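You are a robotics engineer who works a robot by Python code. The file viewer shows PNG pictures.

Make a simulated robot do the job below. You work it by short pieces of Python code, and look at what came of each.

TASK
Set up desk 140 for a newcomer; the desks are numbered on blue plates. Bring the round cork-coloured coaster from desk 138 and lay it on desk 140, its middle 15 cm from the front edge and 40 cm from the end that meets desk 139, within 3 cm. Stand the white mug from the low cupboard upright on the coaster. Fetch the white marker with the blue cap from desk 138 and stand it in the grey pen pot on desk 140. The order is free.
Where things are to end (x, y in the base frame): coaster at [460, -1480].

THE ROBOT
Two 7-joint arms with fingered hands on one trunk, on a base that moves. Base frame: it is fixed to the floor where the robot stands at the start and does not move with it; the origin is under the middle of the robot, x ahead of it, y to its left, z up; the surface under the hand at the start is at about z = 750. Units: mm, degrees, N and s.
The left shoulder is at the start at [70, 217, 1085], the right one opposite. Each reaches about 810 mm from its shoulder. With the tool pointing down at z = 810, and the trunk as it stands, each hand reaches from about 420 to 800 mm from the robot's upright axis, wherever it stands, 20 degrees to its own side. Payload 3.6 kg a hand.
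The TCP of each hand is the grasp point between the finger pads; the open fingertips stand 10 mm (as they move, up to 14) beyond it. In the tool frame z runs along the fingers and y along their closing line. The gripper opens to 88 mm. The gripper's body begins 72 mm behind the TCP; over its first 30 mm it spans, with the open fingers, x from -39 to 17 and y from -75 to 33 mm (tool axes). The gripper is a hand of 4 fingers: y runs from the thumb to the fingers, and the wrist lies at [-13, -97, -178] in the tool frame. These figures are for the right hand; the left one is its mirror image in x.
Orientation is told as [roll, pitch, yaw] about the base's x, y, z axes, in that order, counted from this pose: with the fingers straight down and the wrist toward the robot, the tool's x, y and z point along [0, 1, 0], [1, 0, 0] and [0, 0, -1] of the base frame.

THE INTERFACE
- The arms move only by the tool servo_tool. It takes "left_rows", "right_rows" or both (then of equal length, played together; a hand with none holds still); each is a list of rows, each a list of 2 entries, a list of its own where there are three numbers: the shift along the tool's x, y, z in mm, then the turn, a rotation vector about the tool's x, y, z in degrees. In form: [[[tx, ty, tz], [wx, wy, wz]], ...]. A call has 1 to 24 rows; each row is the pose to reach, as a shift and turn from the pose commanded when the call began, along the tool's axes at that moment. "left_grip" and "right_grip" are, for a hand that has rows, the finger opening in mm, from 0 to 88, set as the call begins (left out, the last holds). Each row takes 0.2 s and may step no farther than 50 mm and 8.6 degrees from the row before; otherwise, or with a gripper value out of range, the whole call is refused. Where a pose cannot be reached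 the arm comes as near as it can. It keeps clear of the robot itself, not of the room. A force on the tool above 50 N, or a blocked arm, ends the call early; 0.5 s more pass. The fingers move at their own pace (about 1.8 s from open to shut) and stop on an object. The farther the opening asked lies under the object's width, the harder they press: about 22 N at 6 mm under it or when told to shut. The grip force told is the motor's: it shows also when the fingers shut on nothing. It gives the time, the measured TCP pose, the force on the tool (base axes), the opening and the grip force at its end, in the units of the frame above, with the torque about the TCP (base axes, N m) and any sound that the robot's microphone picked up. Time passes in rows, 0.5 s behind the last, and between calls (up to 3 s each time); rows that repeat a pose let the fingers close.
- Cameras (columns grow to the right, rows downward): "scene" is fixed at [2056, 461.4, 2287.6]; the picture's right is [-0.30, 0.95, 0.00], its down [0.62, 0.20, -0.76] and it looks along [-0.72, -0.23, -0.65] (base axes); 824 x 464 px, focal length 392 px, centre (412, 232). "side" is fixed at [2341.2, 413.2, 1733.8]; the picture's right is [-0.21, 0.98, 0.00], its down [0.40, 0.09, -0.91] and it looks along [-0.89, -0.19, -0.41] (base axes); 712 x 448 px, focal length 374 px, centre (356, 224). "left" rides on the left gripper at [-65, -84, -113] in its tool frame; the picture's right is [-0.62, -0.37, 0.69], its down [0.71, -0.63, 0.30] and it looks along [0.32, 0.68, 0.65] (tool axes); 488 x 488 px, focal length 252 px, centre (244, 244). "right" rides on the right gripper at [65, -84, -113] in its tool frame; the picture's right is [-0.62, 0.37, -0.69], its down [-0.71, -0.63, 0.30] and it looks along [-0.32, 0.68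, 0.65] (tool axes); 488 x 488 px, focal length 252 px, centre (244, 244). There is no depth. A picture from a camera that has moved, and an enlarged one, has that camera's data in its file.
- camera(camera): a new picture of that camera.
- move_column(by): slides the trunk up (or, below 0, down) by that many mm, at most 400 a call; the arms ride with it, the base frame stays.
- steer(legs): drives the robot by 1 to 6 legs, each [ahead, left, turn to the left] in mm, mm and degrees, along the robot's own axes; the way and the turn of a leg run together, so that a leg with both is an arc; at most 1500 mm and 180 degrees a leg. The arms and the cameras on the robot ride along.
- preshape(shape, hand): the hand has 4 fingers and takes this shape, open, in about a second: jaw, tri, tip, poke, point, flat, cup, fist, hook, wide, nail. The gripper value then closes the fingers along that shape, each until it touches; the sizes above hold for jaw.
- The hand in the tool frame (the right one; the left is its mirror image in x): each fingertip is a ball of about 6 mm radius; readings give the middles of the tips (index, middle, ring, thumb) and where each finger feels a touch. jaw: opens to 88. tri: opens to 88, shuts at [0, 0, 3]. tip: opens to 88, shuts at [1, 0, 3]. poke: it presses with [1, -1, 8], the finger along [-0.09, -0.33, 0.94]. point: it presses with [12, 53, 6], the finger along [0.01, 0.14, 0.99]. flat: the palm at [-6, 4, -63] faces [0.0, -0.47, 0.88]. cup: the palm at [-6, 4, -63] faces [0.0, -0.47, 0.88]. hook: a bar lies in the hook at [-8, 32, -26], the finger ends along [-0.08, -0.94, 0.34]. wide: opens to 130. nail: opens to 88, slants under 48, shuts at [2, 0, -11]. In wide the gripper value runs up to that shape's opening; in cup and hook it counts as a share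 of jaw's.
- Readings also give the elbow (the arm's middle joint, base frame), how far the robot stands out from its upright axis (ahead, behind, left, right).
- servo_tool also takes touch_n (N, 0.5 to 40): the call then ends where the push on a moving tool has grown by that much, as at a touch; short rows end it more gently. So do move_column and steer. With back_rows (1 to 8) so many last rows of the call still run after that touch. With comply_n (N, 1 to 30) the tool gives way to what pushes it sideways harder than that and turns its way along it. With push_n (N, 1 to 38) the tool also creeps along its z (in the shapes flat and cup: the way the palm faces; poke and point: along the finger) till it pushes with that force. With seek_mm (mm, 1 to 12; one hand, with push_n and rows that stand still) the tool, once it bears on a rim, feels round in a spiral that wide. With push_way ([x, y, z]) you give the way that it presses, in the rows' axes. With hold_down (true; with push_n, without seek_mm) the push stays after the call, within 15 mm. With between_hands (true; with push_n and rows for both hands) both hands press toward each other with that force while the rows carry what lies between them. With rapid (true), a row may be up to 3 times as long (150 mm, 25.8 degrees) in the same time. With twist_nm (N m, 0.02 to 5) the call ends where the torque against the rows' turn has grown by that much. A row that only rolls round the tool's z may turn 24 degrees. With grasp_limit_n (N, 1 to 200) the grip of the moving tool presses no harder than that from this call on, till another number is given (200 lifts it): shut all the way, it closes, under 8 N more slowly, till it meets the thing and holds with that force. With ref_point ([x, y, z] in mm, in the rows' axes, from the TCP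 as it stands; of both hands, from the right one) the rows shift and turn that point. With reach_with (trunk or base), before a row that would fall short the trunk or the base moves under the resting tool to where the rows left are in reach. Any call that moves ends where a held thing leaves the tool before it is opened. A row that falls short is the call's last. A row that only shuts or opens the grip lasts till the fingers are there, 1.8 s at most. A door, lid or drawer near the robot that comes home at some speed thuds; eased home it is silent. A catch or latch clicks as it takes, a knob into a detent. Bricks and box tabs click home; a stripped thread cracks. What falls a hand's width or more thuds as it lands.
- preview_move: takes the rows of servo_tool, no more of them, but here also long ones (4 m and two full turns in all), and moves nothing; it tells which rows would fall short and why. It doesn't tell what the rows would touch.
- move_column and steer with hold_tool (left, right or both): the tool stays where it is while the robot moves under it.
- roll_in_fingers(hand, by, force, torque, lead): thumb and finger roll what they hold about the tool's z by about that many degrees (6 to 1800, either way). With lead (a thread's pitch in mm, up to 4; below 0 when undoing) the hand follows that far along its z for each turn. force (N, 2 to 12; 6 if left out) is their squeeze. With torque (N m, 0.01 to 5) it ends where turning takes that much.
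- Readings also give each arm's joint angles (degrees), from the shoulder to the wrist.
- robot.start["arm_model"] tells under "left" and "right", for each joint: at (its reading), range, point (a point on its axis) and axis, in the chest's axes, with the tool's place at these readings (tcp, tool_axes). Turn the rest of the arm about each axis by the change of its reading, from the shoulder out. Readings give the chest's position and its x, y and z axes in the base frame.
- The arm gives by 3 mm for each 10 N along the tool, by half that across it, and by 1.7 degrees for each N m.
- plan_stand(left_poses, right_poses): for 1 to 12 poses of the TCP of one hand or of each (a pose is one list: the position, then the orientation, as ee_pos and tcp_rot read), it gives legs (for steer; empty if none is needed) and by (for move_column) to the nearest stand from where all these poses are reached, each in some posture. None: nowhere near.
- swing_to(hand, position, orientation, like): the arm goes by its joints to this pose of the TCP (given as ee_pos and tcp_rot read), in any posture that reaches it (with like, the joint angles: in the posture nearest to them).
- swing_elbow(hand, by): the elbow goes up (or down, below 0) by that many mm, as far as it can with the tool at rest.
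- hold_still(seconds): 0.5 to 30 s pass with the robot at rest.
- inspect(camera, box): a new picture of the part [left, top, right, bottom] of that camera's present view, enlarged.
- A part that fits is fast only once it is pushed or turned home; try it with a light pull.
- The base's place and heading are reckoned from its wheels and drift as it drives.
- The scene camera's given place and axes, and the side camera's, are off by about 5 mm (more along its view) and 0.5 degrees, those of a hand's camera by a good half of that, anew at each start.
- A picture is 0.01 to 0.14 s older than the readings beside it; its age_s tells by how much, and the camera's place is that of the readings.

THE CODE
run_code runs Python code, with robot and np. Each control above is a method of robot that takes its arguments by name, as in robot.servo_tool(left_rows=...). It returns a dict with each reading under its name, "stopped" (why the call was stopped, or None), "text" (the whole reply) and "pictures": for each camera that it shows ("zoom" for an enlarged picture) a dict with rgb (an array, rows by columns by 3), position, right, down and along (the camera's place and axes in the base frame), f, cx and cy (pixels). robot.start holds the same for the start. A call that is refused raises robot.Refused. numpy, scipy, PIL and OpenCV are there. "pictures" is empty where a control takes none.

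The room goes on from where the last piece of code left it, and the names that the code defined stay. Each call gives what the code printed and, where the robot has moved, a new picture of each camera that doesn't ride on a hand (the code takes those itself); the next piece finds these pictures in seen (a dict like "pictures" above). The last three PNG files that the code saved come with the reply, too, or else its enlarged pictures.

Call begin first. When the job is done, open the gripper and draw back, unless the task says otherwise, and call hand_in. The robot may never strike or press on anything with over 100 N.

Request:
begin()

```text
The code runs in /workdir/runs/start0.
time: 0.0
left_ee_pos: [408.1, 398.7, 957.4]
left_tcp_rot: [0.0, 0.0, 0.0]
left_force: [-0.6, -0.1, -0.1]
left_torque: [-0.03, 0.02, -0.03]
left_finger_gap: 87.7
left_gripper_force: 0.0
left_shape: jaw
left_fingertips: [[-5.1, 48.8, 0.9], [8.7, 50.3, 2.9], [23.5, 50.1, 0.5], [-0.5, -50.2, 0.7]]
left_joint angles: [-14.9, 55.2, 42.6, 128.9, 65.0, -92.2, 12.4]
left_elbow: [54.3, 457.6, 939.4]
right_ee_pos: [522.6, -66.8, 999.0]
right_tcp_rot: [-0.1, 0.0, 0.0]
right_force: [0.2, 0.7, 0.5]
right_torque: [0.01, 0.0, -0.01]
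right_finger_gap: 87.7
right_gripper_force: 0.1
right_shape: jaw
right_fingertips: [[4.5, 49.0, 2.2], [-9.0, 49.9, 3.5], [-23.1, 49.7, -0.4], [0.1, -50.4, 1.3]]
right_joint angles: [72.3, 31.8, -55.3, 110.6, -132.3, 102.8, -120.6]
right_elbow: [312.8, -343.3, 1024.6]
trunk travel left (down, up): [-575.0, 365.0]
robot x, y, heading: [-0.0, 2.3, 0.1]
stands out: [585.0, 315.0, 526.0, 416.0]
chest position: [-0.0, -0.1, 1085.4]
chest axes: [[1.0, 0.0, 0.0], [0.0, 1.0, 0.0], [0.0, 0.0, 1.0]]
at 0 s; pictures: scene, side
```

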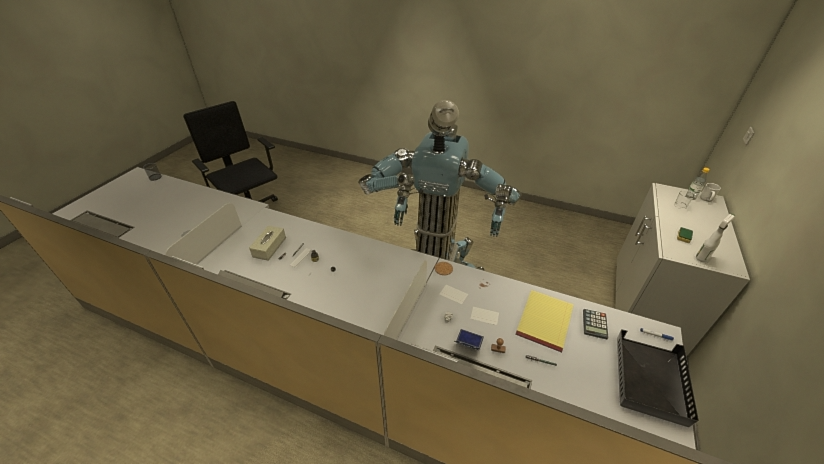

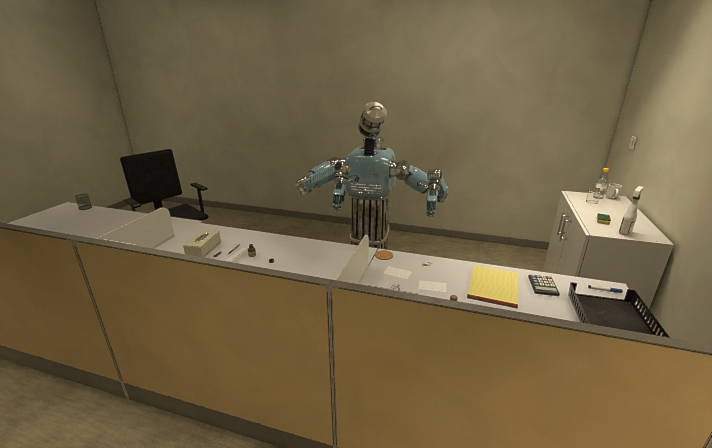

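```python
import numpy as np, json
from PIL import Image
print(robot.start.keys())
print(robot.start['arm_model'])
for k,v in robot.start['pictures'].items():
    print(k,{a:b for a,b in v.items() if a!='rgb'})
r=robot.inspect(camera='scene',box=[410,240,710,440])
r=robot.inspect(camera='scene',box=[620,150,780,290])
r=robot.inspect(camera='scene',box=[40,100,300,290])
```

```text
dict_keys(['stopped', 'text', 'time', 'left_ee_pos', 'left_tcp_rot', 'left_force', 'left_torque', 'left_finger_gap', 'left_gripper_force', 'left_shape', 'left_fingertips', 'left_joint angles', 'left_elbow', 'right_ee_pos', 'right_tcp_rot', 'right_force', 'right_torque', 'right_finger_gap', 'right_gripper_force', 'right_shape', 'right_fingertips', 'right_joint angles', 'right_elbow', 'trunk travel left (down, up)', 'robot x, y, heading', 'stands out', 'chest position', 'chest axes', 'pictures', 'arm_model'])
{'left': {'at': [-14.88, 55.2, 42.62, 128.9, 65.04, -92.16, 12.4], 'range': [[-66.0, 170.0], [-23.0, 147.0], [-147.0, 147.0], [2.0, 144.0], [-164.0, 164.0], [-115.0, 115.0], [-172.0, 172.0]], 'point': [[70.0, 149.2, 0.0], [70.0, 217.2, 0.0], [57.8, 285.5, -45.9], [54.3, 456.1, -142.7], [144.7, 459.6, -85.1], [310.8, 412.4, 50.5], [343.9, 412.4, 6.5]], 'axis': [[0.0, -1.0, 0.0], [0.9665, 0.0, -0.2568], [0.1466, -0.8212, 0.5516], [0.4993, -0.4199, -0.7579], [-0.7566, 0.2149, -0.6175], [-0.1721, -0.9766, -0.129], [-0.6018, 0.0005, 0.7987]], 'slides': [False, False, False, False, False, False, False], 'tcp': [407.7, 399.7, -127.4], 'tool_axes': [[0.0006, 1.0, -0.0002], [1.0, -0.0006, 0.0], [0.0, -0.0002, -1.0]]}, 'right': {'at': [72.34, 31.83, -55.29, 110.64, -132.32, 102.8, -120.58], 'range': [[-66.0, 170.0], [-23.0, 147.0], [-147.0, 147.0], [2.0, 144.0], [-164.0, 164.0], [-115.0, 115.0], [-172.0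, 172.0]], 'point': [[70.0, -149.2, 0.0], [70.0, -217.2, 0.0], [137.3, -261.0, -21.4], [311.5, -343.0, -59.5], [366.8, -263.5, -13.2], [424.5, -79.2, 91.2], [457.6, -79.2, 47.3]], 'axis': [[0.0, -1.0, 0.0], [-0.3034, 0.0, -0.9529], [0.8096, -0.5274, -0.2578], [-0.0367, -0.4838, 0.8744], [0.2629, 0.8395, 0.4755], [-0.6881, 0.5087, -0.5175], [0.6013, 0.0005, -0.799]], 'slides': [False, False, False, False, False, False, False], 'tcp': [521.3, -66.6, -86.7], 'tool_axes': [[-0.0004, 1.0, 0.0003], [1.0, 0.0004, -0.0006], [-0.0006, 0.0003, -1.0]]}}
scene {'position': array([2056. ,  461.4, 2287.6]), 'right': array([-0.3031,  0.953 ,  0.    ]), 'down': array([ 0.6199,  0.1972, -0.7595]), 'along': array([-0.7238, -0.2302, -0.6505]), 'f': 392.1, 'cx': 412.0, 'cy': 232.0, 'age_s': 0.092}
right {'position': array([ 438.4,   -2.1, 1110.9]), 'right': array([ 0.3693, -0.6207,  0.6917]), 'down': array([-0.6302, -0.7143, -0.3046]), 'along': array([ 0.683 , -0.3233, -0.6549]), 'f': 251.6, 'cx': 244.0, 'cy': 244.0, 'age_s': 0.044}
left {'position': array([ 324. ,  334.9, 1071.5]), 'right': array([-0.3684, -0.6191, -0.6937]), 'down': array([-0.6292,  0.7153, -0.3041]), 'along': array([ 0.6844,  0.3245, -0.653 ]), 'f': 251.6, 'cx': 244.0, 'cy': 244.0, 'age_s': 0.043}
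side {'position': array([2341.2,  413.2, 1733.8]), 'right': array([-0.2117,  0.9773,  0.    ]), 'down': array([ 0.4048,  0.0877, -0.9102]), 'along': array([-0.8896, -0.1927, -0.4142]), 'f': 374.4, 'cx': 356.0, 'cy': 224.0, 'age_s': 0.091}
at 0 s; pictures: 002_zoom.png, 003_zoom.png, 004_zoom.png
```

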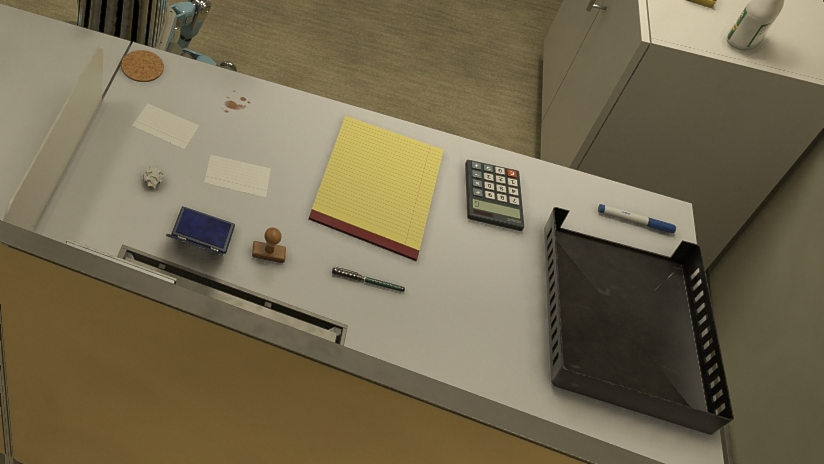

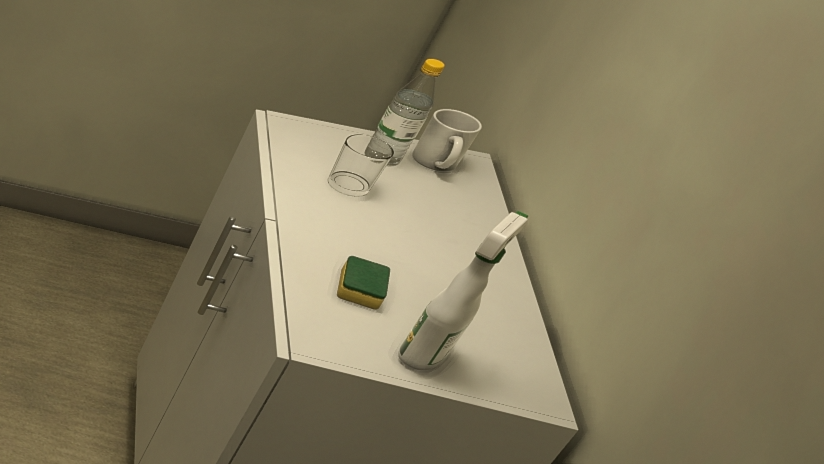

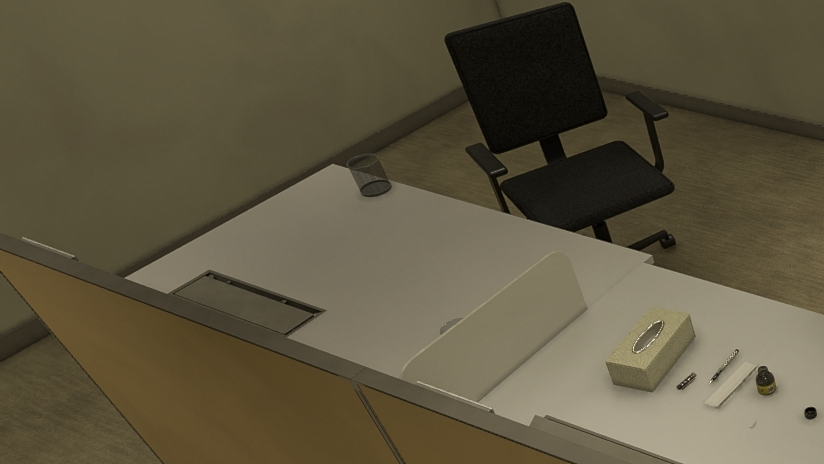

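```python
import numpy as np, cv2
from PIL import Image
from scipy.spatial.transform import Rotation as Rot
np.set_printoptions(precision=1,suppress=True)
def ray(p,u,v):
    d=np.array(p['along'])+np.array(p['right'])*(u-p['cx'])/p['f']+np.array(p['down'])*(v-p['cy'])/p['f']
    return np.array(p['position'],float),d/np.linalg.norm(d)
def onz(p,u,v,z):
    o,d=ray(p,u,v); return o+d*(z-o[2])/d[2]
def proj(p,X):
    d=np.array(X,float)-np.array(p['position']); z=d@p['along']
    return np.array([p['cx']+p['f']*(d@p['right'])/z,p['cy']+p['f']*(d@p['down'])/z])
def tri(obs):
    A=np.zeros((3,3));b=np.zeros(3)
    for p,u,v in obs:
        o,d=ray(p,u,v);M=np.eye(3)-np.outer(d,d);A+=M;b+=M@o
    X=np.linalg.solve(A,b)
    return X,[np.round(proj(p,X)-[u,v],1) for p,u,v in obs]
def save(p,name,s=1):
    im=Image.fromarray(p['rgb'])
    if s!=1: im=im.resize((int(im.width*s),int(im.height*s)),Image.LANCZOS)
    im.save(name)
def cam(c,s=2,name=None):
    p=robot.camera(camera=c)['pictures'][c]; save(p,name or c+'.png',s); return p
S0=robot.start['pictures']['scene'];D0=robot.start['pictures']['side']
for n,a,b in [('coaster',(444,268.5),(384,255)),('marker',(657,334),(605,289)),('mug',(711,191),(614,191)),('pot',(153,173),(84,202)),('sponge',(685,234),(604,217)),('cupcorner',(749,279),(673,244)),('cupc2',(659,259),(588,235)),('cupc3',(653,183),(562,191)),('desk140 corner',(137,167),(67,203)),('bottlecap',(707,170),(606,170))]:
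    print(n,*tri([(S0,*a),(D0,*b)]))
pl=cam('left');pr=cam('right')
```

```text
coaster [578.5 180.4 744.6] [array([1. , 0.3]), array([-1. , -0.2])]
marker [ 698.3 1217.7  755.1] [array([0.9, 0.4]), array([-1. , -0.2])]
mug [-529.8 1674.6  838.8] [array([1.1, 0.3]), array([-1. , -0.1])]
pot [  309.4 -2035.    770.8] [array([2.3, 0.3]), array([-2.3, -0.5])]
sponge [ -14.  1434.1  832.5] [array([1.4, 0.4]), array([-1.4, -0.2])]
cupcorner [ 237.2 1691.9  804.2] [array([1.3, 0.4]), array([-1.3, -0.2])]
cupc2 [ 223.2 1276.7  808.8] [array([1.7, 0.6]), array([-1.7, -0.3])]
cupc3 [-605.6 1360.3  789.4] [array([1.1, 0.3]), array([-1. , -0.1])]
desk140 corner [  184.6 -2351.5   690.2] [array([2.5, 0.3]), array([-2.5, -0.5])]
bottlecap [-499.9 1575.1  995.9] [array([0.8, 0.2]), array([-0.7, -0. ])]
at 0 s; pictures: left.png, right.png
```

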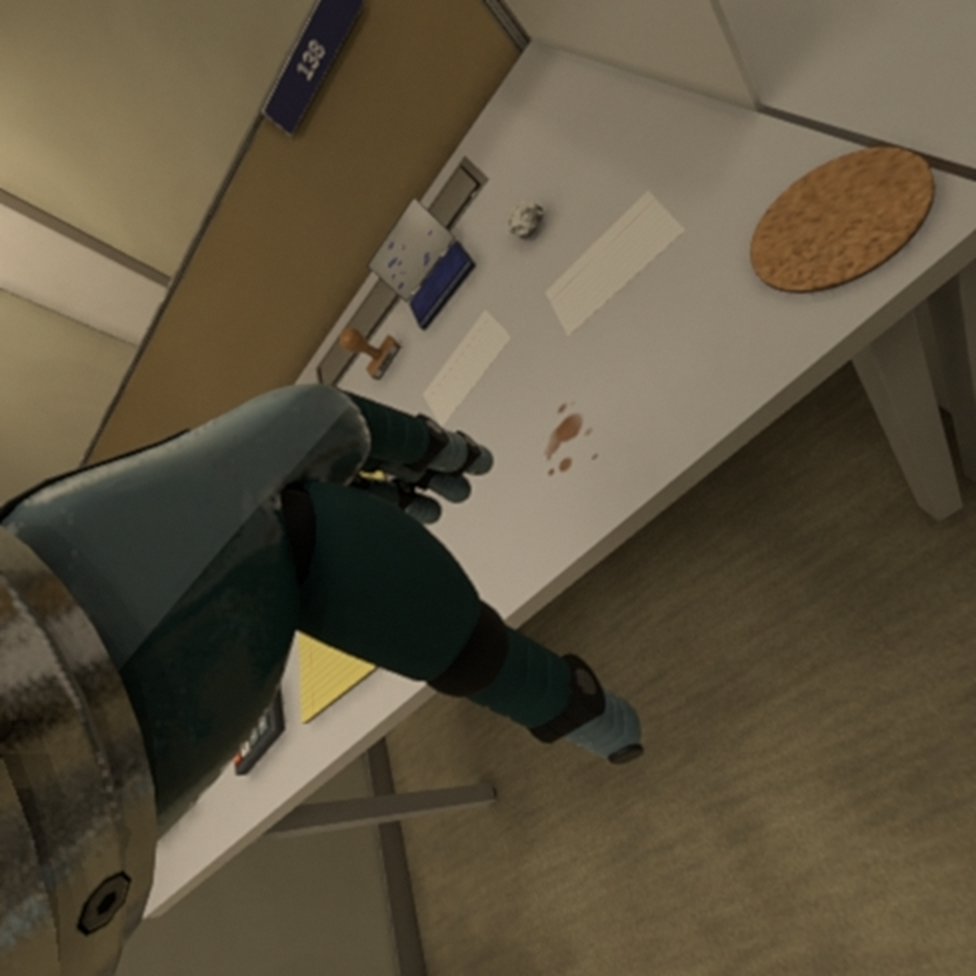

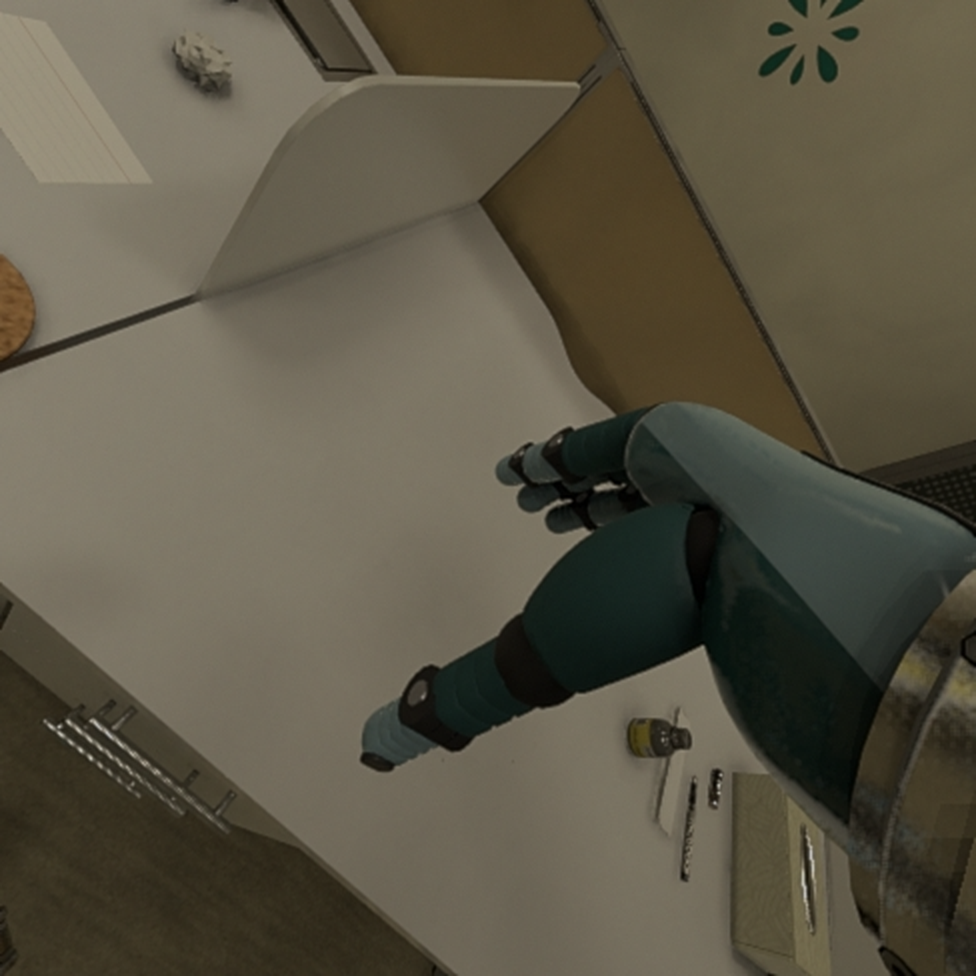

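```python
print('coaster',tri([(S0,444,268.5),(pl,843/2,219/2)]))
print('stain',tri([(S0,410+234*300/824,240+104*200/464*464/ (824*200/300) if False else 284.5),(pl,567/2,428/2)]))
for n,u,v in [('coaster',444,268.5),('marker a',640,330),('marker b',673,338),('138 front left',681,327),('138/139 front',438,257),('139/140 front',268,207),('140 front far',137,167),('pot',156,179),('140 back',55,213),('139front',300,218)]:
    print(n,onz(S0,u,v,750))
for n,u,v in [('coaster',843,219),('edge',976,232),('edge',520,607),('edge',150,912),('seam',760,106),('seam',976,178),('back',530,42)]:
    print(n,onz(pl,u/2,v/2,750))
for n,u,v in [('seam',0,372),('seam',200,297),('back',480,202),('edge',0,585),('edge',420,965)]:
    print(n,onz(pr,u/2,v/2,750))
z=robot.inspect(camera='left',box=[340,40,488,188])['pictures']['zoom']
print({a:b for a,b in z.items() if a!='rgb'},z['rgb'].shape)
z2=robot.inspect(camera='scene',box=[180,180,300,260])['pictures']['zoom']
print({a:b for a,b in z2.items() if a!='rgb'},z2['rgb'].shape)
z3=robot.inspect(camera='side',box=[40,140,240,270])['pictures']['zoom']
```

```text
coaster (array([577.3, 172.5, 745. ]), [array([-0.3, -0.2]), array([-1.4,  1.6])])
stain (array([627.4, 427.6, 757.3]), [array([-6.1, -0.5]), array([-11.8,  13.5])])
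coaster [583.1 175.6 750. ]
marker a [ 692.6 1144.3  750. ]
marker b [ 694.2 1283.3  750. ]
138 front left [ 616.  1329.9  750. ]
138/139 front [506.4 121.7 750. ]
139/140 front [  390.9 -1052.4   750. ]
140 front far [  256.4 -2268.2   750. ]
pot [  344.8 -2005.8   750. ]
140 back [  858.7 -2313.3   750. ]
139front [ 429.7 -795.2  750. ]
coaster [573.7 172.6 750. ]
edge [501.7 159.2 750. ]
edge [538.1 524.8 750. ]
edge [ 615.3 1309.   750. ]
seam [712.4 111.8 750. ]
seam [525.9 132.5 750. ]
back [1206.4   71.8  750. ]
seam [573.5 125.3 750. ]
seam [712.7 114.9 750. ]
back [1196.6   65.7  750. ]
edge [491.4  34.6 750. ]
edge [ 450.8 -321.   750. ]
{'position': array([ 324. ,  334.9, 1071.5]), 'right': array([-0.4, -0.6, -0.7]), 'down': array([-0.6,  0.7, -0.3]), 'along': array([ 0.7,  0.3, -0.7]), 'f': 829.5, 'cx': -316.5, 'cy': 672.6, 'age_s': 0.043} (488, 488, 3)
{'position': array([2056. ,  461.4, 2287.6]), 'right': array([-0.3,  1. ,  0. ]), 'down': array([ 0.6,  0.2, -0.8]), 'along': array([-0.7, -0.2, -0.7]), 'f': 2273.9, 'cx': 1409.6, 'cy': 301.6, 'age_s': 0.092} (464, 824, 3)
at 0 s; pictures: 007_zoom.png, 008_zoom.png, 009_zoom.png
```

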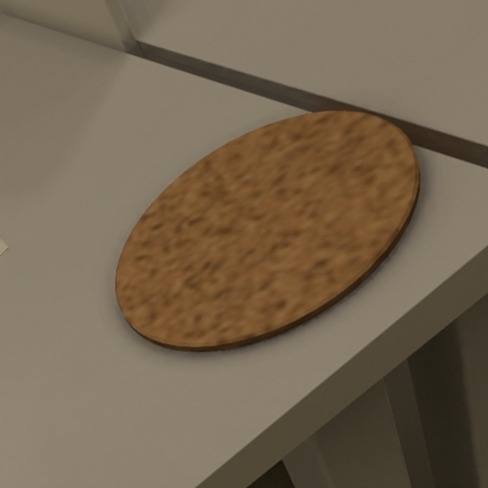

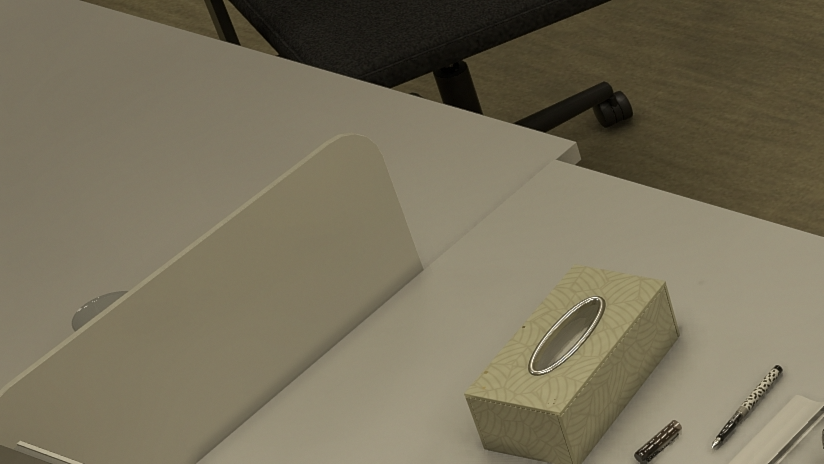

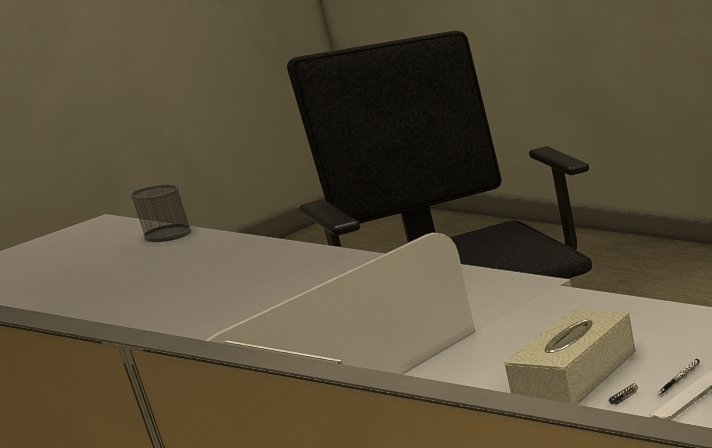

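```python
R0=np.array([[0,1,0],[1,0,0],[0,0,-1.]]).T
def RM(rpy): return Rot.from_euler('xyz',rpy,degrees=True).as_matrix()@R0
def RPY(R): return Rot.from_matrix(R@R0.T).as_euler('xyz',degrees=True)
ST={'r':robot.start}
def upd(r):
    if 'left_ee_pos' in r: ST['r']=r
    return r
def pose(h):
    r=ST['r'];return np.array(r[h+'_ee_pos'],float),RM(r[h+'_tcp_rot'])
def show(h=None):
    r=ST['r']
    for hh in ([h] if h else ['left','right']):
        print(hh,'pos',r[hh+'_ee_pos'],'rot',r[hh+'_tcp_rot'],'F',r[hh+'_force'],'gap',r[hh+'_finger_gap'],'gf',r[hh+'_gripper_force'],'q',r[hh+'_joint angles'],'elb',r[hh+'_elbow'])
    print('  t',r['time'],'base',r['robot x, y, heading'],'chest',r['chest position'],'out',r['stands out'],'stopped',r['stopped'])
def mkrows(h,P,R=None,step=30,astep=6,hold=0,n=None):
    p0,Rc=pose(h)
    if P is None:P=p0
    if R is None:R=Rc
    R=np.array(R,float)
    if R.ndim==1:R=RM(R)
    t=Rc.T@(np.array(P,float)-p0); w=Rot.from_matrix(Rc.T@R).as_rotvec(degrees=True)
    n=n or max(1,int(np.ceil(max(np.linalg.norm(t)/step,np.linalg.norm(w)/astep))))
    rows=[[list(map(float,t*(i+1)/n)),list(map(float,w*(i+1)/n))] for i in range(n)]
    return rows+[rows[-1]]*hold
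def mv(h,P=None,R=None,step=30,astep=6,hold=0,grip=None,quiet=False,**kw):
    p0,Rc=pose(h)
    if P is None:P=p0
    if R is None:R=Rc
    while True:
        rows=mkrows(h,P,R,step,astep,hold)
        last=len(rows)<=24
        a={h+'_rows':rows[:24]}
        if grip is not None:a[h+'_grip']=grip
        r=upd(robot.servo_tool(**a,**kw))
        if last or r['stopped']:break
    if not quiet:show(h)
    return r
def pv(h,P,R=None):
    r=robot.preview_move(**{h+'_rows':mkrows(h,P,R,step=60,astep=12)[:24]}); print(r['text']); return r
def rel(h,d,**kw): return mv(h,pose(h)[0]+np.array(d,float),**kw)
def grip(h,g,n=3,**kw):
    r=upd(robot.servo_tool(**{h+'_rows':[[[0,0,0],[0,0,0]]]*n,h+'_grip':g},**kw));show(h);return r
def fitcirc(P):
    P=np.array(P)[:,:2];A=np.c_[2*P,np.ones(len(P))];s=np.linalg.lstsq(A,(P**2).sum(1),rcond=None)[0]
    c=s[:2];r=np.sqrt(s[2]+c@c);return c,r,np.std(np.linalg.norm(P-c,axis=1))
def corkmask(p):
    hsv=cv2.cvtColor(cv2.GaussianBlur(p['rgb'],(3,3),0),cv2.COLOR_RGB2HSV)
    return ((hsv[...,1]>125)&(hsv[...,0]<18)&(hsv[...,0]>8)&(hsv[...,2]>70)).astype(np.uint8)
m=corkmask(z);cs,_=cv2.findContours(m,cv2.RETR_EXTERNAL,cv2.CHAIN_APPROX_NONE);c=max(cs,key=cv2.contourArea)[:,0]
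print(fitcirc([onz(z,u,v,754) for u,v in c]))
print('thick',onz(z,300,316,754),onz(z,300,323,750))
for n,a,b in [('seat front corner',(277,176),(207,216)),('arm r',(267,144),(199,187)),('arm l',(200,165),(133,203)),('back top l',(185,114),(121,157)),('back top r',(235,102),(171,149))]:
    print(n,*tri([(S0,*a),(D0,*b)]))
print('wheel',onz(S0,274,198,30),'hub',onz(S0,247,200,100))
print('seat',[onz(S0,u,v,480) for u,v in [(277,176),(256,158),(208,175),(228,193)]])
print('floor back',[onz(S0,u,v,0) for u,v in [(300,152),(630,222),(205,125),(20,237)]])
print('cup',[onz(S0,u,v,800) for u,v in [(749,279),(659,259),(653,183),(721,194)]],onz(S0,616,310,0))
```

```text
(array([576.5, 177.1]), np.float64(50.0057557865551), np.float64(0.24092516554938673))
thick [532.4 199.3 754. ] [532.8 199.8 750. ]
seat front corner [ -406.2 -1567.    402.6] [array([1.1, 0.2]), array([-1.1, -0.2])]
arm r [ -550.5 -1701.5   620.6] [array([1.3, 0.3]), array([-1.3, -0.3])]
arm l [  -76.6 -2008.5   620. ] [array([2.6, 0.5]), array([-2.6, -0.6])]
back top l [ -293.8 -2213.    937.7] [array([1.6, 0.3]), array([-1.5, -0.4])]
back top r [ -602.3 -1957.5   948.8] [array([1.6, 0.4]), array([-1.5, -0.4])]
wheel [ -534.6 -1788.7    30. ] hub [ -348.4 -1944.8   100. ]
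seat [array([ -305. , -1494.5,   480. ]), array([ -510.9, -1843.1,   480. ]), array([ -140.3, -2064.4,   480. ]), array([   33.8, -1730. ,   480. ])]
floor back [array([-1469.5, -2043.7,     0. ]), array([-1235.6,  1529.3,     0. ]), array([-1726.8, -3601. ,     0. ]), array([  625.4, -3628.9,     0. ])]
cup [array([ 230.4, 1690.2,  800. ]), array([ 210.2, 1273.6,  800. ]), array([-588.2, 1347.4,  800. ]), array([-581.3, 1755.1,  800. ])] [-107.7 1331.4    0. ]
at 0 s; pictures: none, as the robot has not moved
```

```python
r=upd(robot.preshape(shape='wide',hand='right'));print(r['text'])
for g in [130,118,108,100,94,120]:
    r=upd(robot.servo_tool(right_rows=[[[0,0,0],[0,0,0]]]*2,right_grip=g));print(g,r['right_finger_gap'],r['right_fingertips'])
pr=cam('right')
pv('right',[576,176,800],[0,0,0])
pv('right',[576,176,760],[0,0,20])
```

```text
time: 0.9
left_ee_pos: [408.1, 398.7, 957.4]
left_tcp_rot: [0.0, 0.0, 0.0]
left_force: [0.6, 0.1, -0.2]
left_torque: [0.06, 0.0, -0.02]
left_finger_gap: 87.7
left_gripper_force: 0.2
left_shape: jaw
left_fingertips: [[-5.1, 48.8, 0.9], [8.7, 50.3, 2.9], [23.5, 50.1, 0.5], [-0.5, -50.2, 0.7]]
left_joint angles: [-14.9, 55.2, 42.6, 128.9, 65.0, -92.2, 12.4]
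left_elbow: [54.3, 457.6, 939.4]
right_ee_pos: [522.6, -66.7, 999.1]
right_tcp_rot: [-0.1, 0.0, 0.0]
right_force: [-0.5, 0.5, 0.2]
right_torque: [-0.01, 0.02, -0.01]
right_finger_gap: 126.6
right_gripper_force: 0.0
right_shape: wide
right_fingertips: [[4.9, 70.7, -10.6], [-8.8, 68.7, -9.9], [-22.9, 70.0, -13.0], [-0.2, -69.8, -12.3]]
right_joint angles: [72.3, 31.8, -55.3, 110.6, -132.3, 102.8, -120.6]
right_elbow: [312.0, -341.7, 1024.1]
trunk travel left (down, up): [-575.0, 365.0]
robot x, y, heading: [-0.0, 2.3, 0.1]
stands out: [602.0, 315.0, 526.0, 416.0]
chest position: [-0.0, -0.1, 1085.4]
chest axes: [[1.0, 0.0, 0.0], [0.0, 1.0, 0.0], [0.0, 0.0, 1.0]]
130 128.8 [[4.8, 71.0, -11.6], [-9.4, 71.4, -10.4], [-22.9, 71.3, -13.7], [-0.2, -71.1, -13.0]]
118 116.6 [[4.9, 62.5, -6.2], [-8.4, 64.4, -5.7], [-23.4, 66.6, -8.9], [0.3, -62.4, -5.7]]
108 107.5 [[4.8, 59.4, -4.0], [-9.1, 60.2, -3.4], [-23.7, 59.4, -4.5], [-0.2, -59.0, -4.0]]
100 99.1 [[5.1, 54.6, -1.6], [-8.6, 55.6, -1.2], [-22.4, 55.6, -4.0], [0.3, -54.2, -2.8]]
94 94.9 [[4.3, 51.5, 1.0], [-9.3, 53.1, 1.1], [-23.0, 52.7, -1.5], [0.0, -53.0, 0.3]]
120 120.1 [[5.7, 65.4, -8.0], [-8.4, 65.7, -7.0], [-24.0, 65.8, -9.4], [0.0, -66.3, -7.9]]
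right hand would fall short: row 6 (row 6: the arm would meet the robot's body; short by 17.0 mm and 0.0 degrees; no clear posture reaches the last pose from here; it does with the base 100.0 mm ahead and 0.0 to the left; it does with the tool turned by [15.0, 0.0, 0.0] degrees about the base axes; with reach_with the robot looks for a place from which the rows are in reach)
right fingertips at the last pose, as now bent (base frame): [[640.0, 182.0, 808.0], [641.0, 168.0, 807.0], [641.0, 154.0, 810.0], [509.0, 176.0, 808.0]]
every row is in reach
right fingertips at the last pose, as now bent (base frame): [[634.0, 204.0, 768.0], [640.0, 191.0, 767.0], [644.0, 178.0, 770.0], [512.0, 154.0, 768.0]]
at 8 s; pictures: scene, side, right.png
```

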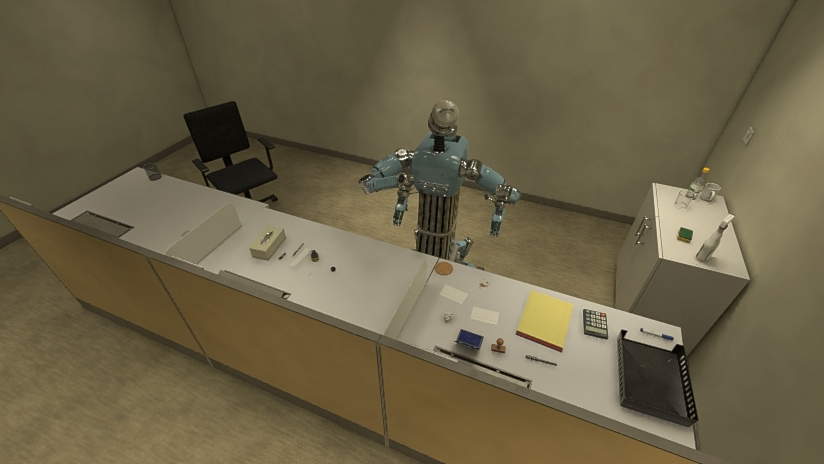

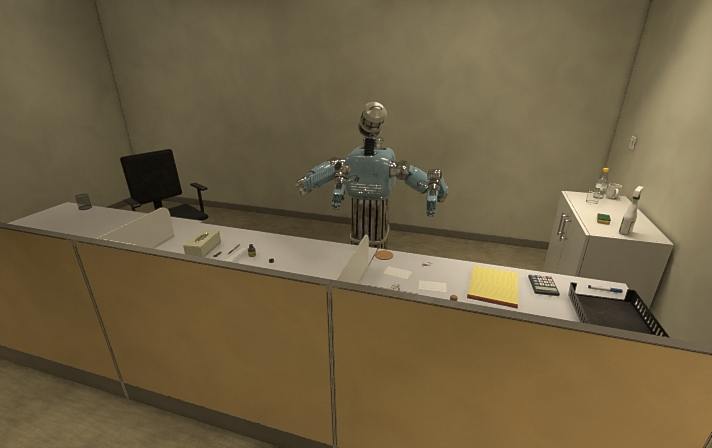

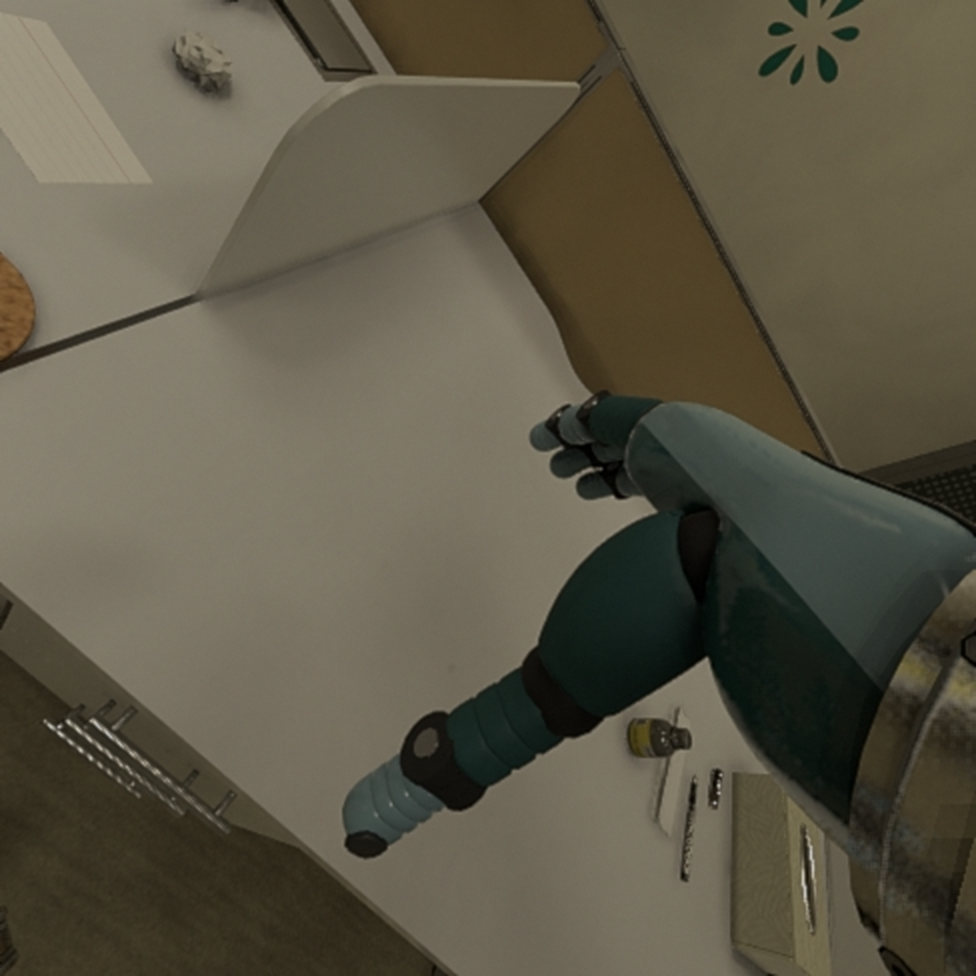

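```python
def base(): return np.array(ST['r']['robot x, y, heading'],float)
def goto(x,y,hd=None,turn_first=True,**kw):
    b=base(); hd=b[2] if hd is None else hd
    dt=(hd-b[2]+180)%360-180
    a=np.radians(hd if turn_first else b[2]); d=np.array([x,y])-b[:2]
    f=d@[np.cos(a),np.sin(a)]; l=d@[-np.sin(a),np.cos(a)]
    n=int(np.ceil(np.hypot(f,l)/1400)) if np.hypot(f,l)>2 else 0
    T=[[float(f/n),float(l/n),0] for _ in range(n)]; W=[[0,0,float(dt)]] if abs(dt)>0.3 else []
    legs=W+T if turn_first else T+W
    r=upd(robot.steer(legs=legs,**kw));show();return r
goto(0,300,-5.6)
mv('right',[560,176,880],[0,0,0])
pr=cam('right')
```

```text
left pos [445.0, 663.5, 958.5] rot [0.0, 0.0, -5.5] F [-0.8, 0.1, 0.4] gap 87.7 gf 0.1 q [-14.8, 55.3, 42.5, 128.9, 65.0, -92.2, 12.4] elb [101.2, 754.1, 942.9]
right pos [512.6, 188.5, 999.2] rot [0.0, 0.0, -5.4] F [0.4, 1.0, -0.2] gap 119.7 gf 0.1 q [72.4, 31.8, -55.3, 110.6, -132.3, 102.8, -120.6] elb [277.6, -64.8, 1025.6]
  t 13.8 base [-0.6, 306.7, -5.4] chest [0.8, 304.1, 1084.7] out [599.0, 324.0, 526.0, 416.0] stopped None
right pos [560.1, 176.4, 877.8] rot [0.0, 0.0, 0.1] F [0.8, 0.4, 0.3] gap 119.7 gf 0.0 q [61.7, 34.5, -61.9, 102.3, -140.1, 82.1, -128.2] elb [255.3, -76.9, 988.1]
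  t 15.2 base [-0.7, 306.7, -5.4] chest [-0.1, 303.8, 1086.3] out [648.0, 324.0, 525.0, 427.0] stopped None
at 15 s; pictures: scene, side, right.png
```

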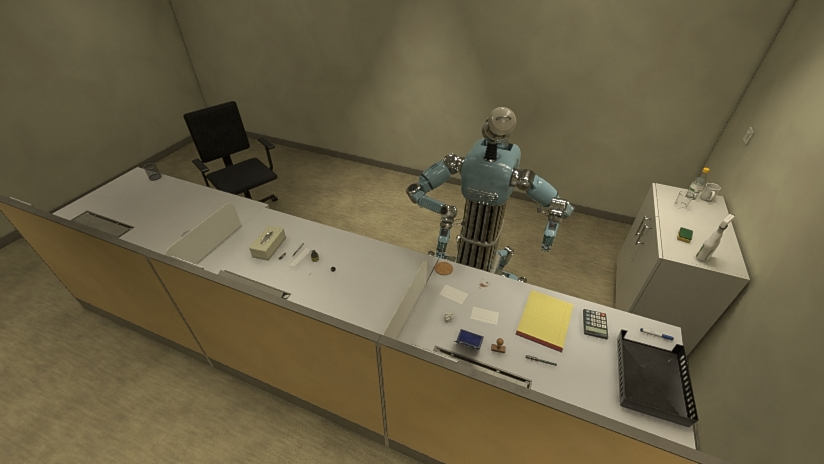

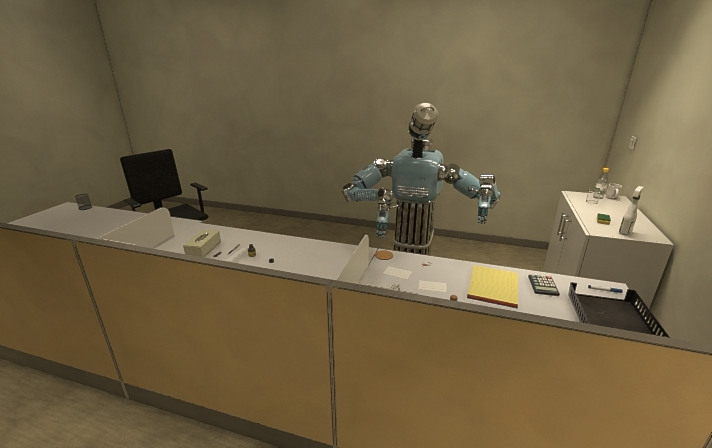

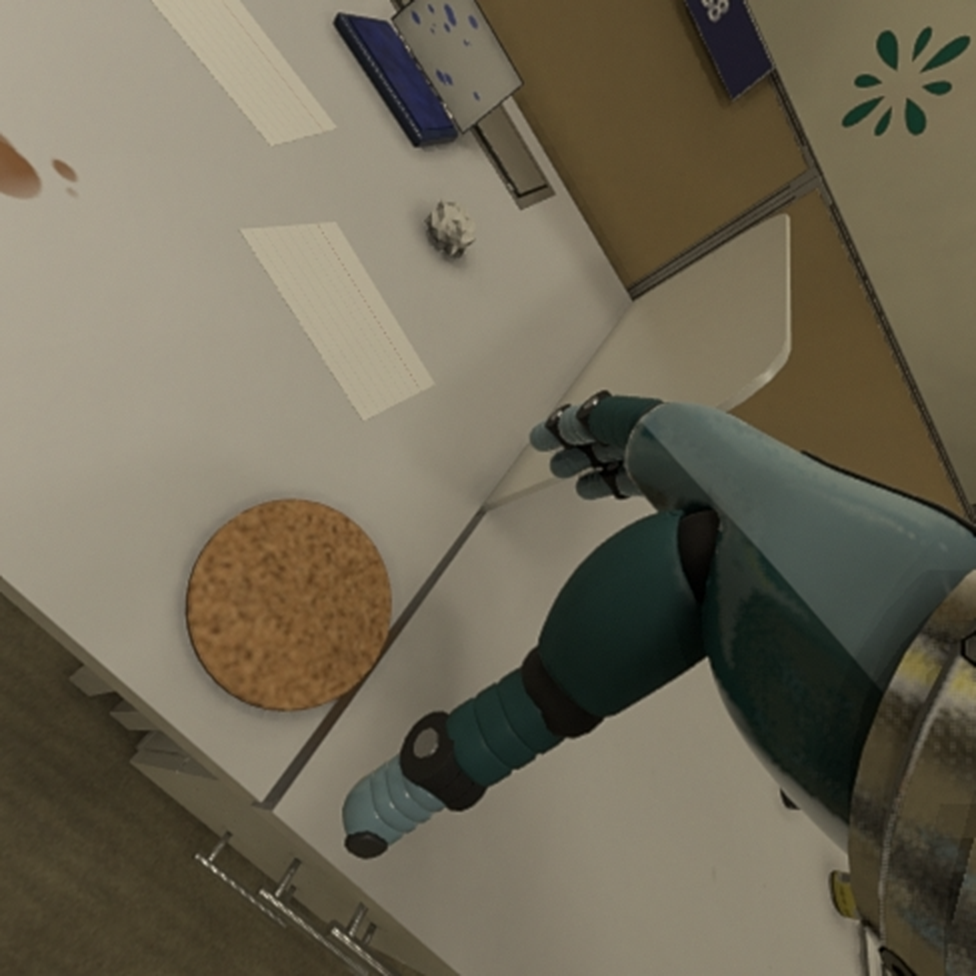

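```python
def fitcork(p,zz=754):
    m=corkmask(p);m=cv2.morphologyEx(m,cv2.MORPH_CLOSE,np.ones((5,5),np.uint8))
    cs,_=cv2.findContours(m,cv2.RETR_EXTERNAL,cv2.CHAIN_APPROX_NONE);c=max(cs,key=cv2.contourArea)[:,0]
    return fitcirc([onz(p,u,v,zz) for u,v in c])
print(fitcork(pr))
print([onz(pr,u/2,v/2,750) for u,v in [(0,577),(258,802),(484,510),(455,972)]])
mv('right',[574,180,805],[0,0,0])
pr2=cam('right')
print(fitcork(pr2))
```

```text
(array([575.5, 179.3]), np.float64(48.86036487043508), np.float64(0.6032551156932148))
[array([513.6, 266.5, 750. ]), array([501.8, 139.2, 750. ]), array([710.1, 115.3, 750. ]), array([489.8,   4.4, 750. ])]
right pos [574.3, 179.8, 807.0] rot [0.0, 0.0, 0.1] F [-0.6, 0.2, -0.5] gap 119.7 gf 0.0 q [57.3, 32.3, -66.6, 95.4, -145.7, 73.0, -126.9] elb [248.9, -63.6, 963.8]
  t 16.3 base [-0.7, 306.7, -5.4] chest [-0.1, 303.8, 1086.3] out [662.0, 324.0, 525.0, 417.0] stopped None
(array([574.8, 180. ]), np.float64(48.7602048482351), np.float64(0.8630408670044568))
at 16 s; pictures: scene, side, right.png
```

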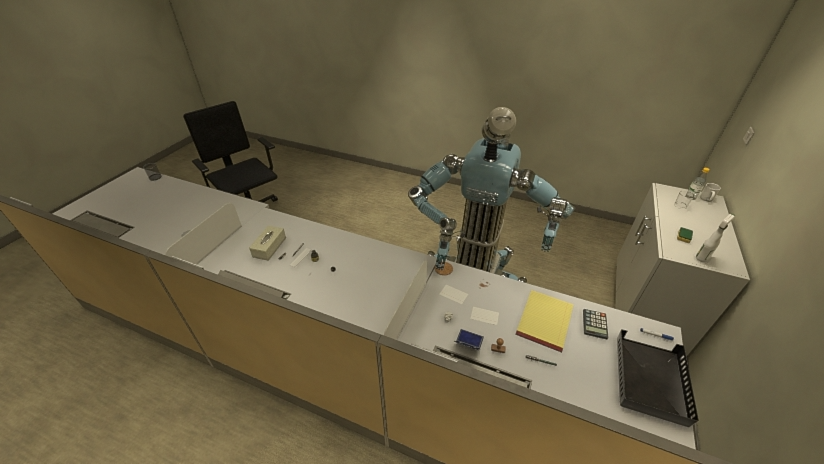

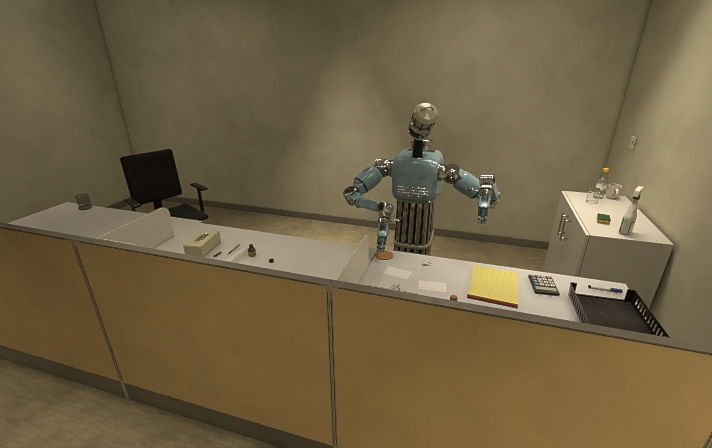

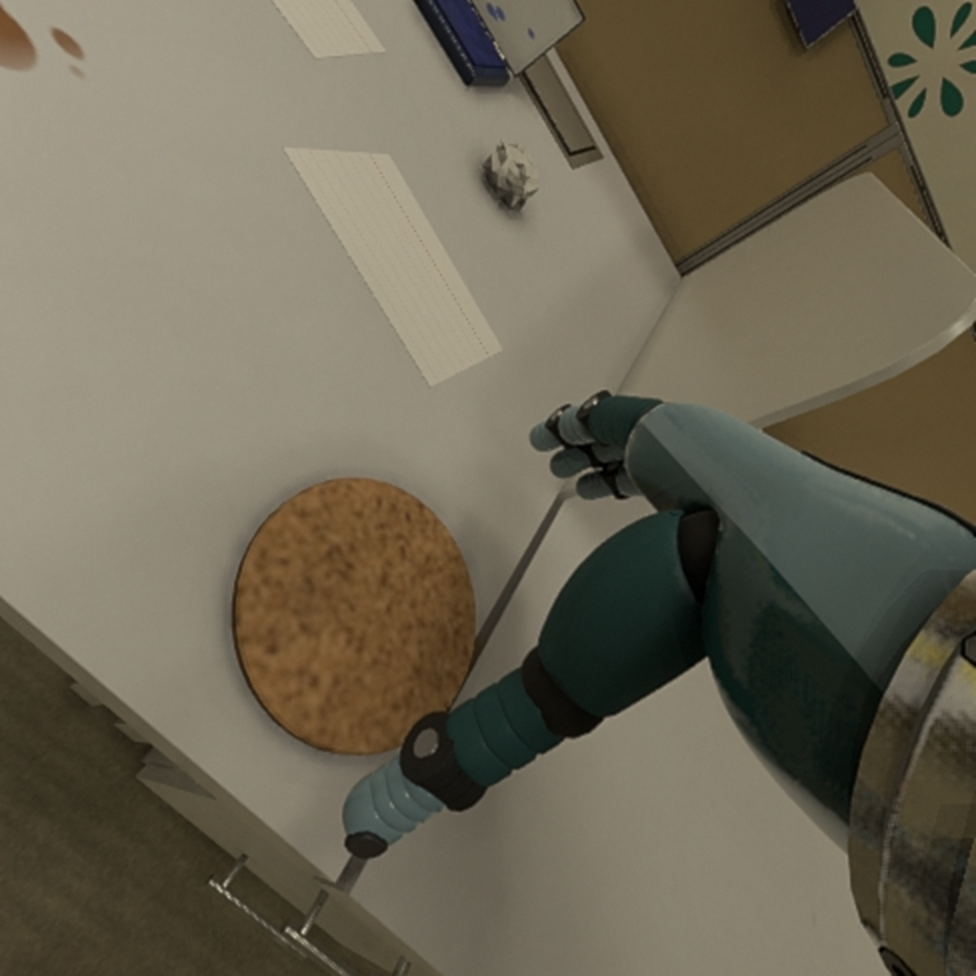

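```python
mv('right',[575,181.5,772],[0,0,0],grip=114,hold=2)
r=mv('right',[575,181.5,742],[0,0,0],step=3,touch_n=3)
print(r['text'])
pr2=cam('right')
```

```text
right pos [574.7, 183.2, 772.0] rot [0.0, 0.2, -0.2] F [0.1, -0.2, 0.9] gap 111.6 gf 0.1 q [55.1, 31.4, -68.7, 92.6, -148.6, 69.3, -125.3] elb [249.3, -57.9, 949.3]
  t 17.5 base [-0.7, 306.7, -5.4] chest [-0.0, 303.9, 1086.3] out [659.0, 324.0, 525.0, 413.0] stopped None
right pos [576.1, 181.1, 750.8] rot [-0.1, -0.2, -0.1] F [-0.1, -0.5, 0.5] gap 113.4 gf 0.1 q [53.7, 31.1, -70.0, 90.6, -150.3, 66.3, -124.7] elb [247.7, -56.7, 948.5]
  t 20.0 base [-0.7, 306.7, -5.4] chest [-0.1, 303.9, 1086.3] out [660.0, 324.0, 525.0, 411.0] stopped stopped in row 10 (right hand): the force on the tool changed by as much as was asked; the commanded pose now lies on the row's line, as far along as the tool got
time: 20.0
left_ee_pos: [444.7, 663.3, 958.6]
left_tcp_rot: [0.0, 0.0, -5.5]
left_force: [0.9, 0.3, -0.6]
left_torque: [0.01, -0.01, 0.0]
left_finger_gap: 87.7
left_gripper_force: 0.1
left_shape: jaw
left_fingertips: [[-5.1, 48.8, 0.9], [8.7, 50.3, 2.9], [23.5, 50.1, 0.5], [-0.5, -50.2, 0.7]]
left_joint angles: [-14.9, 55.1, 42.5, 128.9, 64.9, -92.1, 12.4]
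left_elbow: [97.1, 754.1, 941.1]
right_ee_pos: [576.1, 181.1, 750.8]
right_tcp_rot: [-0.1, -0.2, -0.1]
right_force: [-0.1, -0.5, 0.5]
right_torque: [0.01, -0.04, 0.0]
right_finger_gap: 113.4
right_gripper_force: 0.1
right_shape: wide
right_fingertips: [[4.3, 62.4, -6.2], [-9.2, 63.4, -4.8], [-23.3, 63.1, -8.3], [0.0, -64.4, -6.1]]
right_touch: [-, [-6.5, 66.9, 1.1], -, -]
right_joint angles: [53.7, 31.1, -70.0, 90.6, -150.3, 66.3, -124.7]
right_elbow: [247.7, -56.7, 948.5]
right joints allow a turn about the tool's z of: [100.0, -30.0]
trunk travel left (down, up): [-576.0, 364.0]
robot x, y, heading: [-0.7, 306.7, -5.4]
stands out: [660.0, 324.0, 525.0, 411.0]
chest position: [-0.1, 303.9, 1086.3]
chest axes: [[0.9955, -0.0946, 0.0001], [0.0946, 0.9955, -0.0001], [-0.0001, 0.0001, 1.0]]
stopped in row 10 (right hand): the force on the tool changed by as much as was asked; the commanded pose now lies on the row's line, as far along as the tool got
at 20 s; pictures: scene, side, right.png
```

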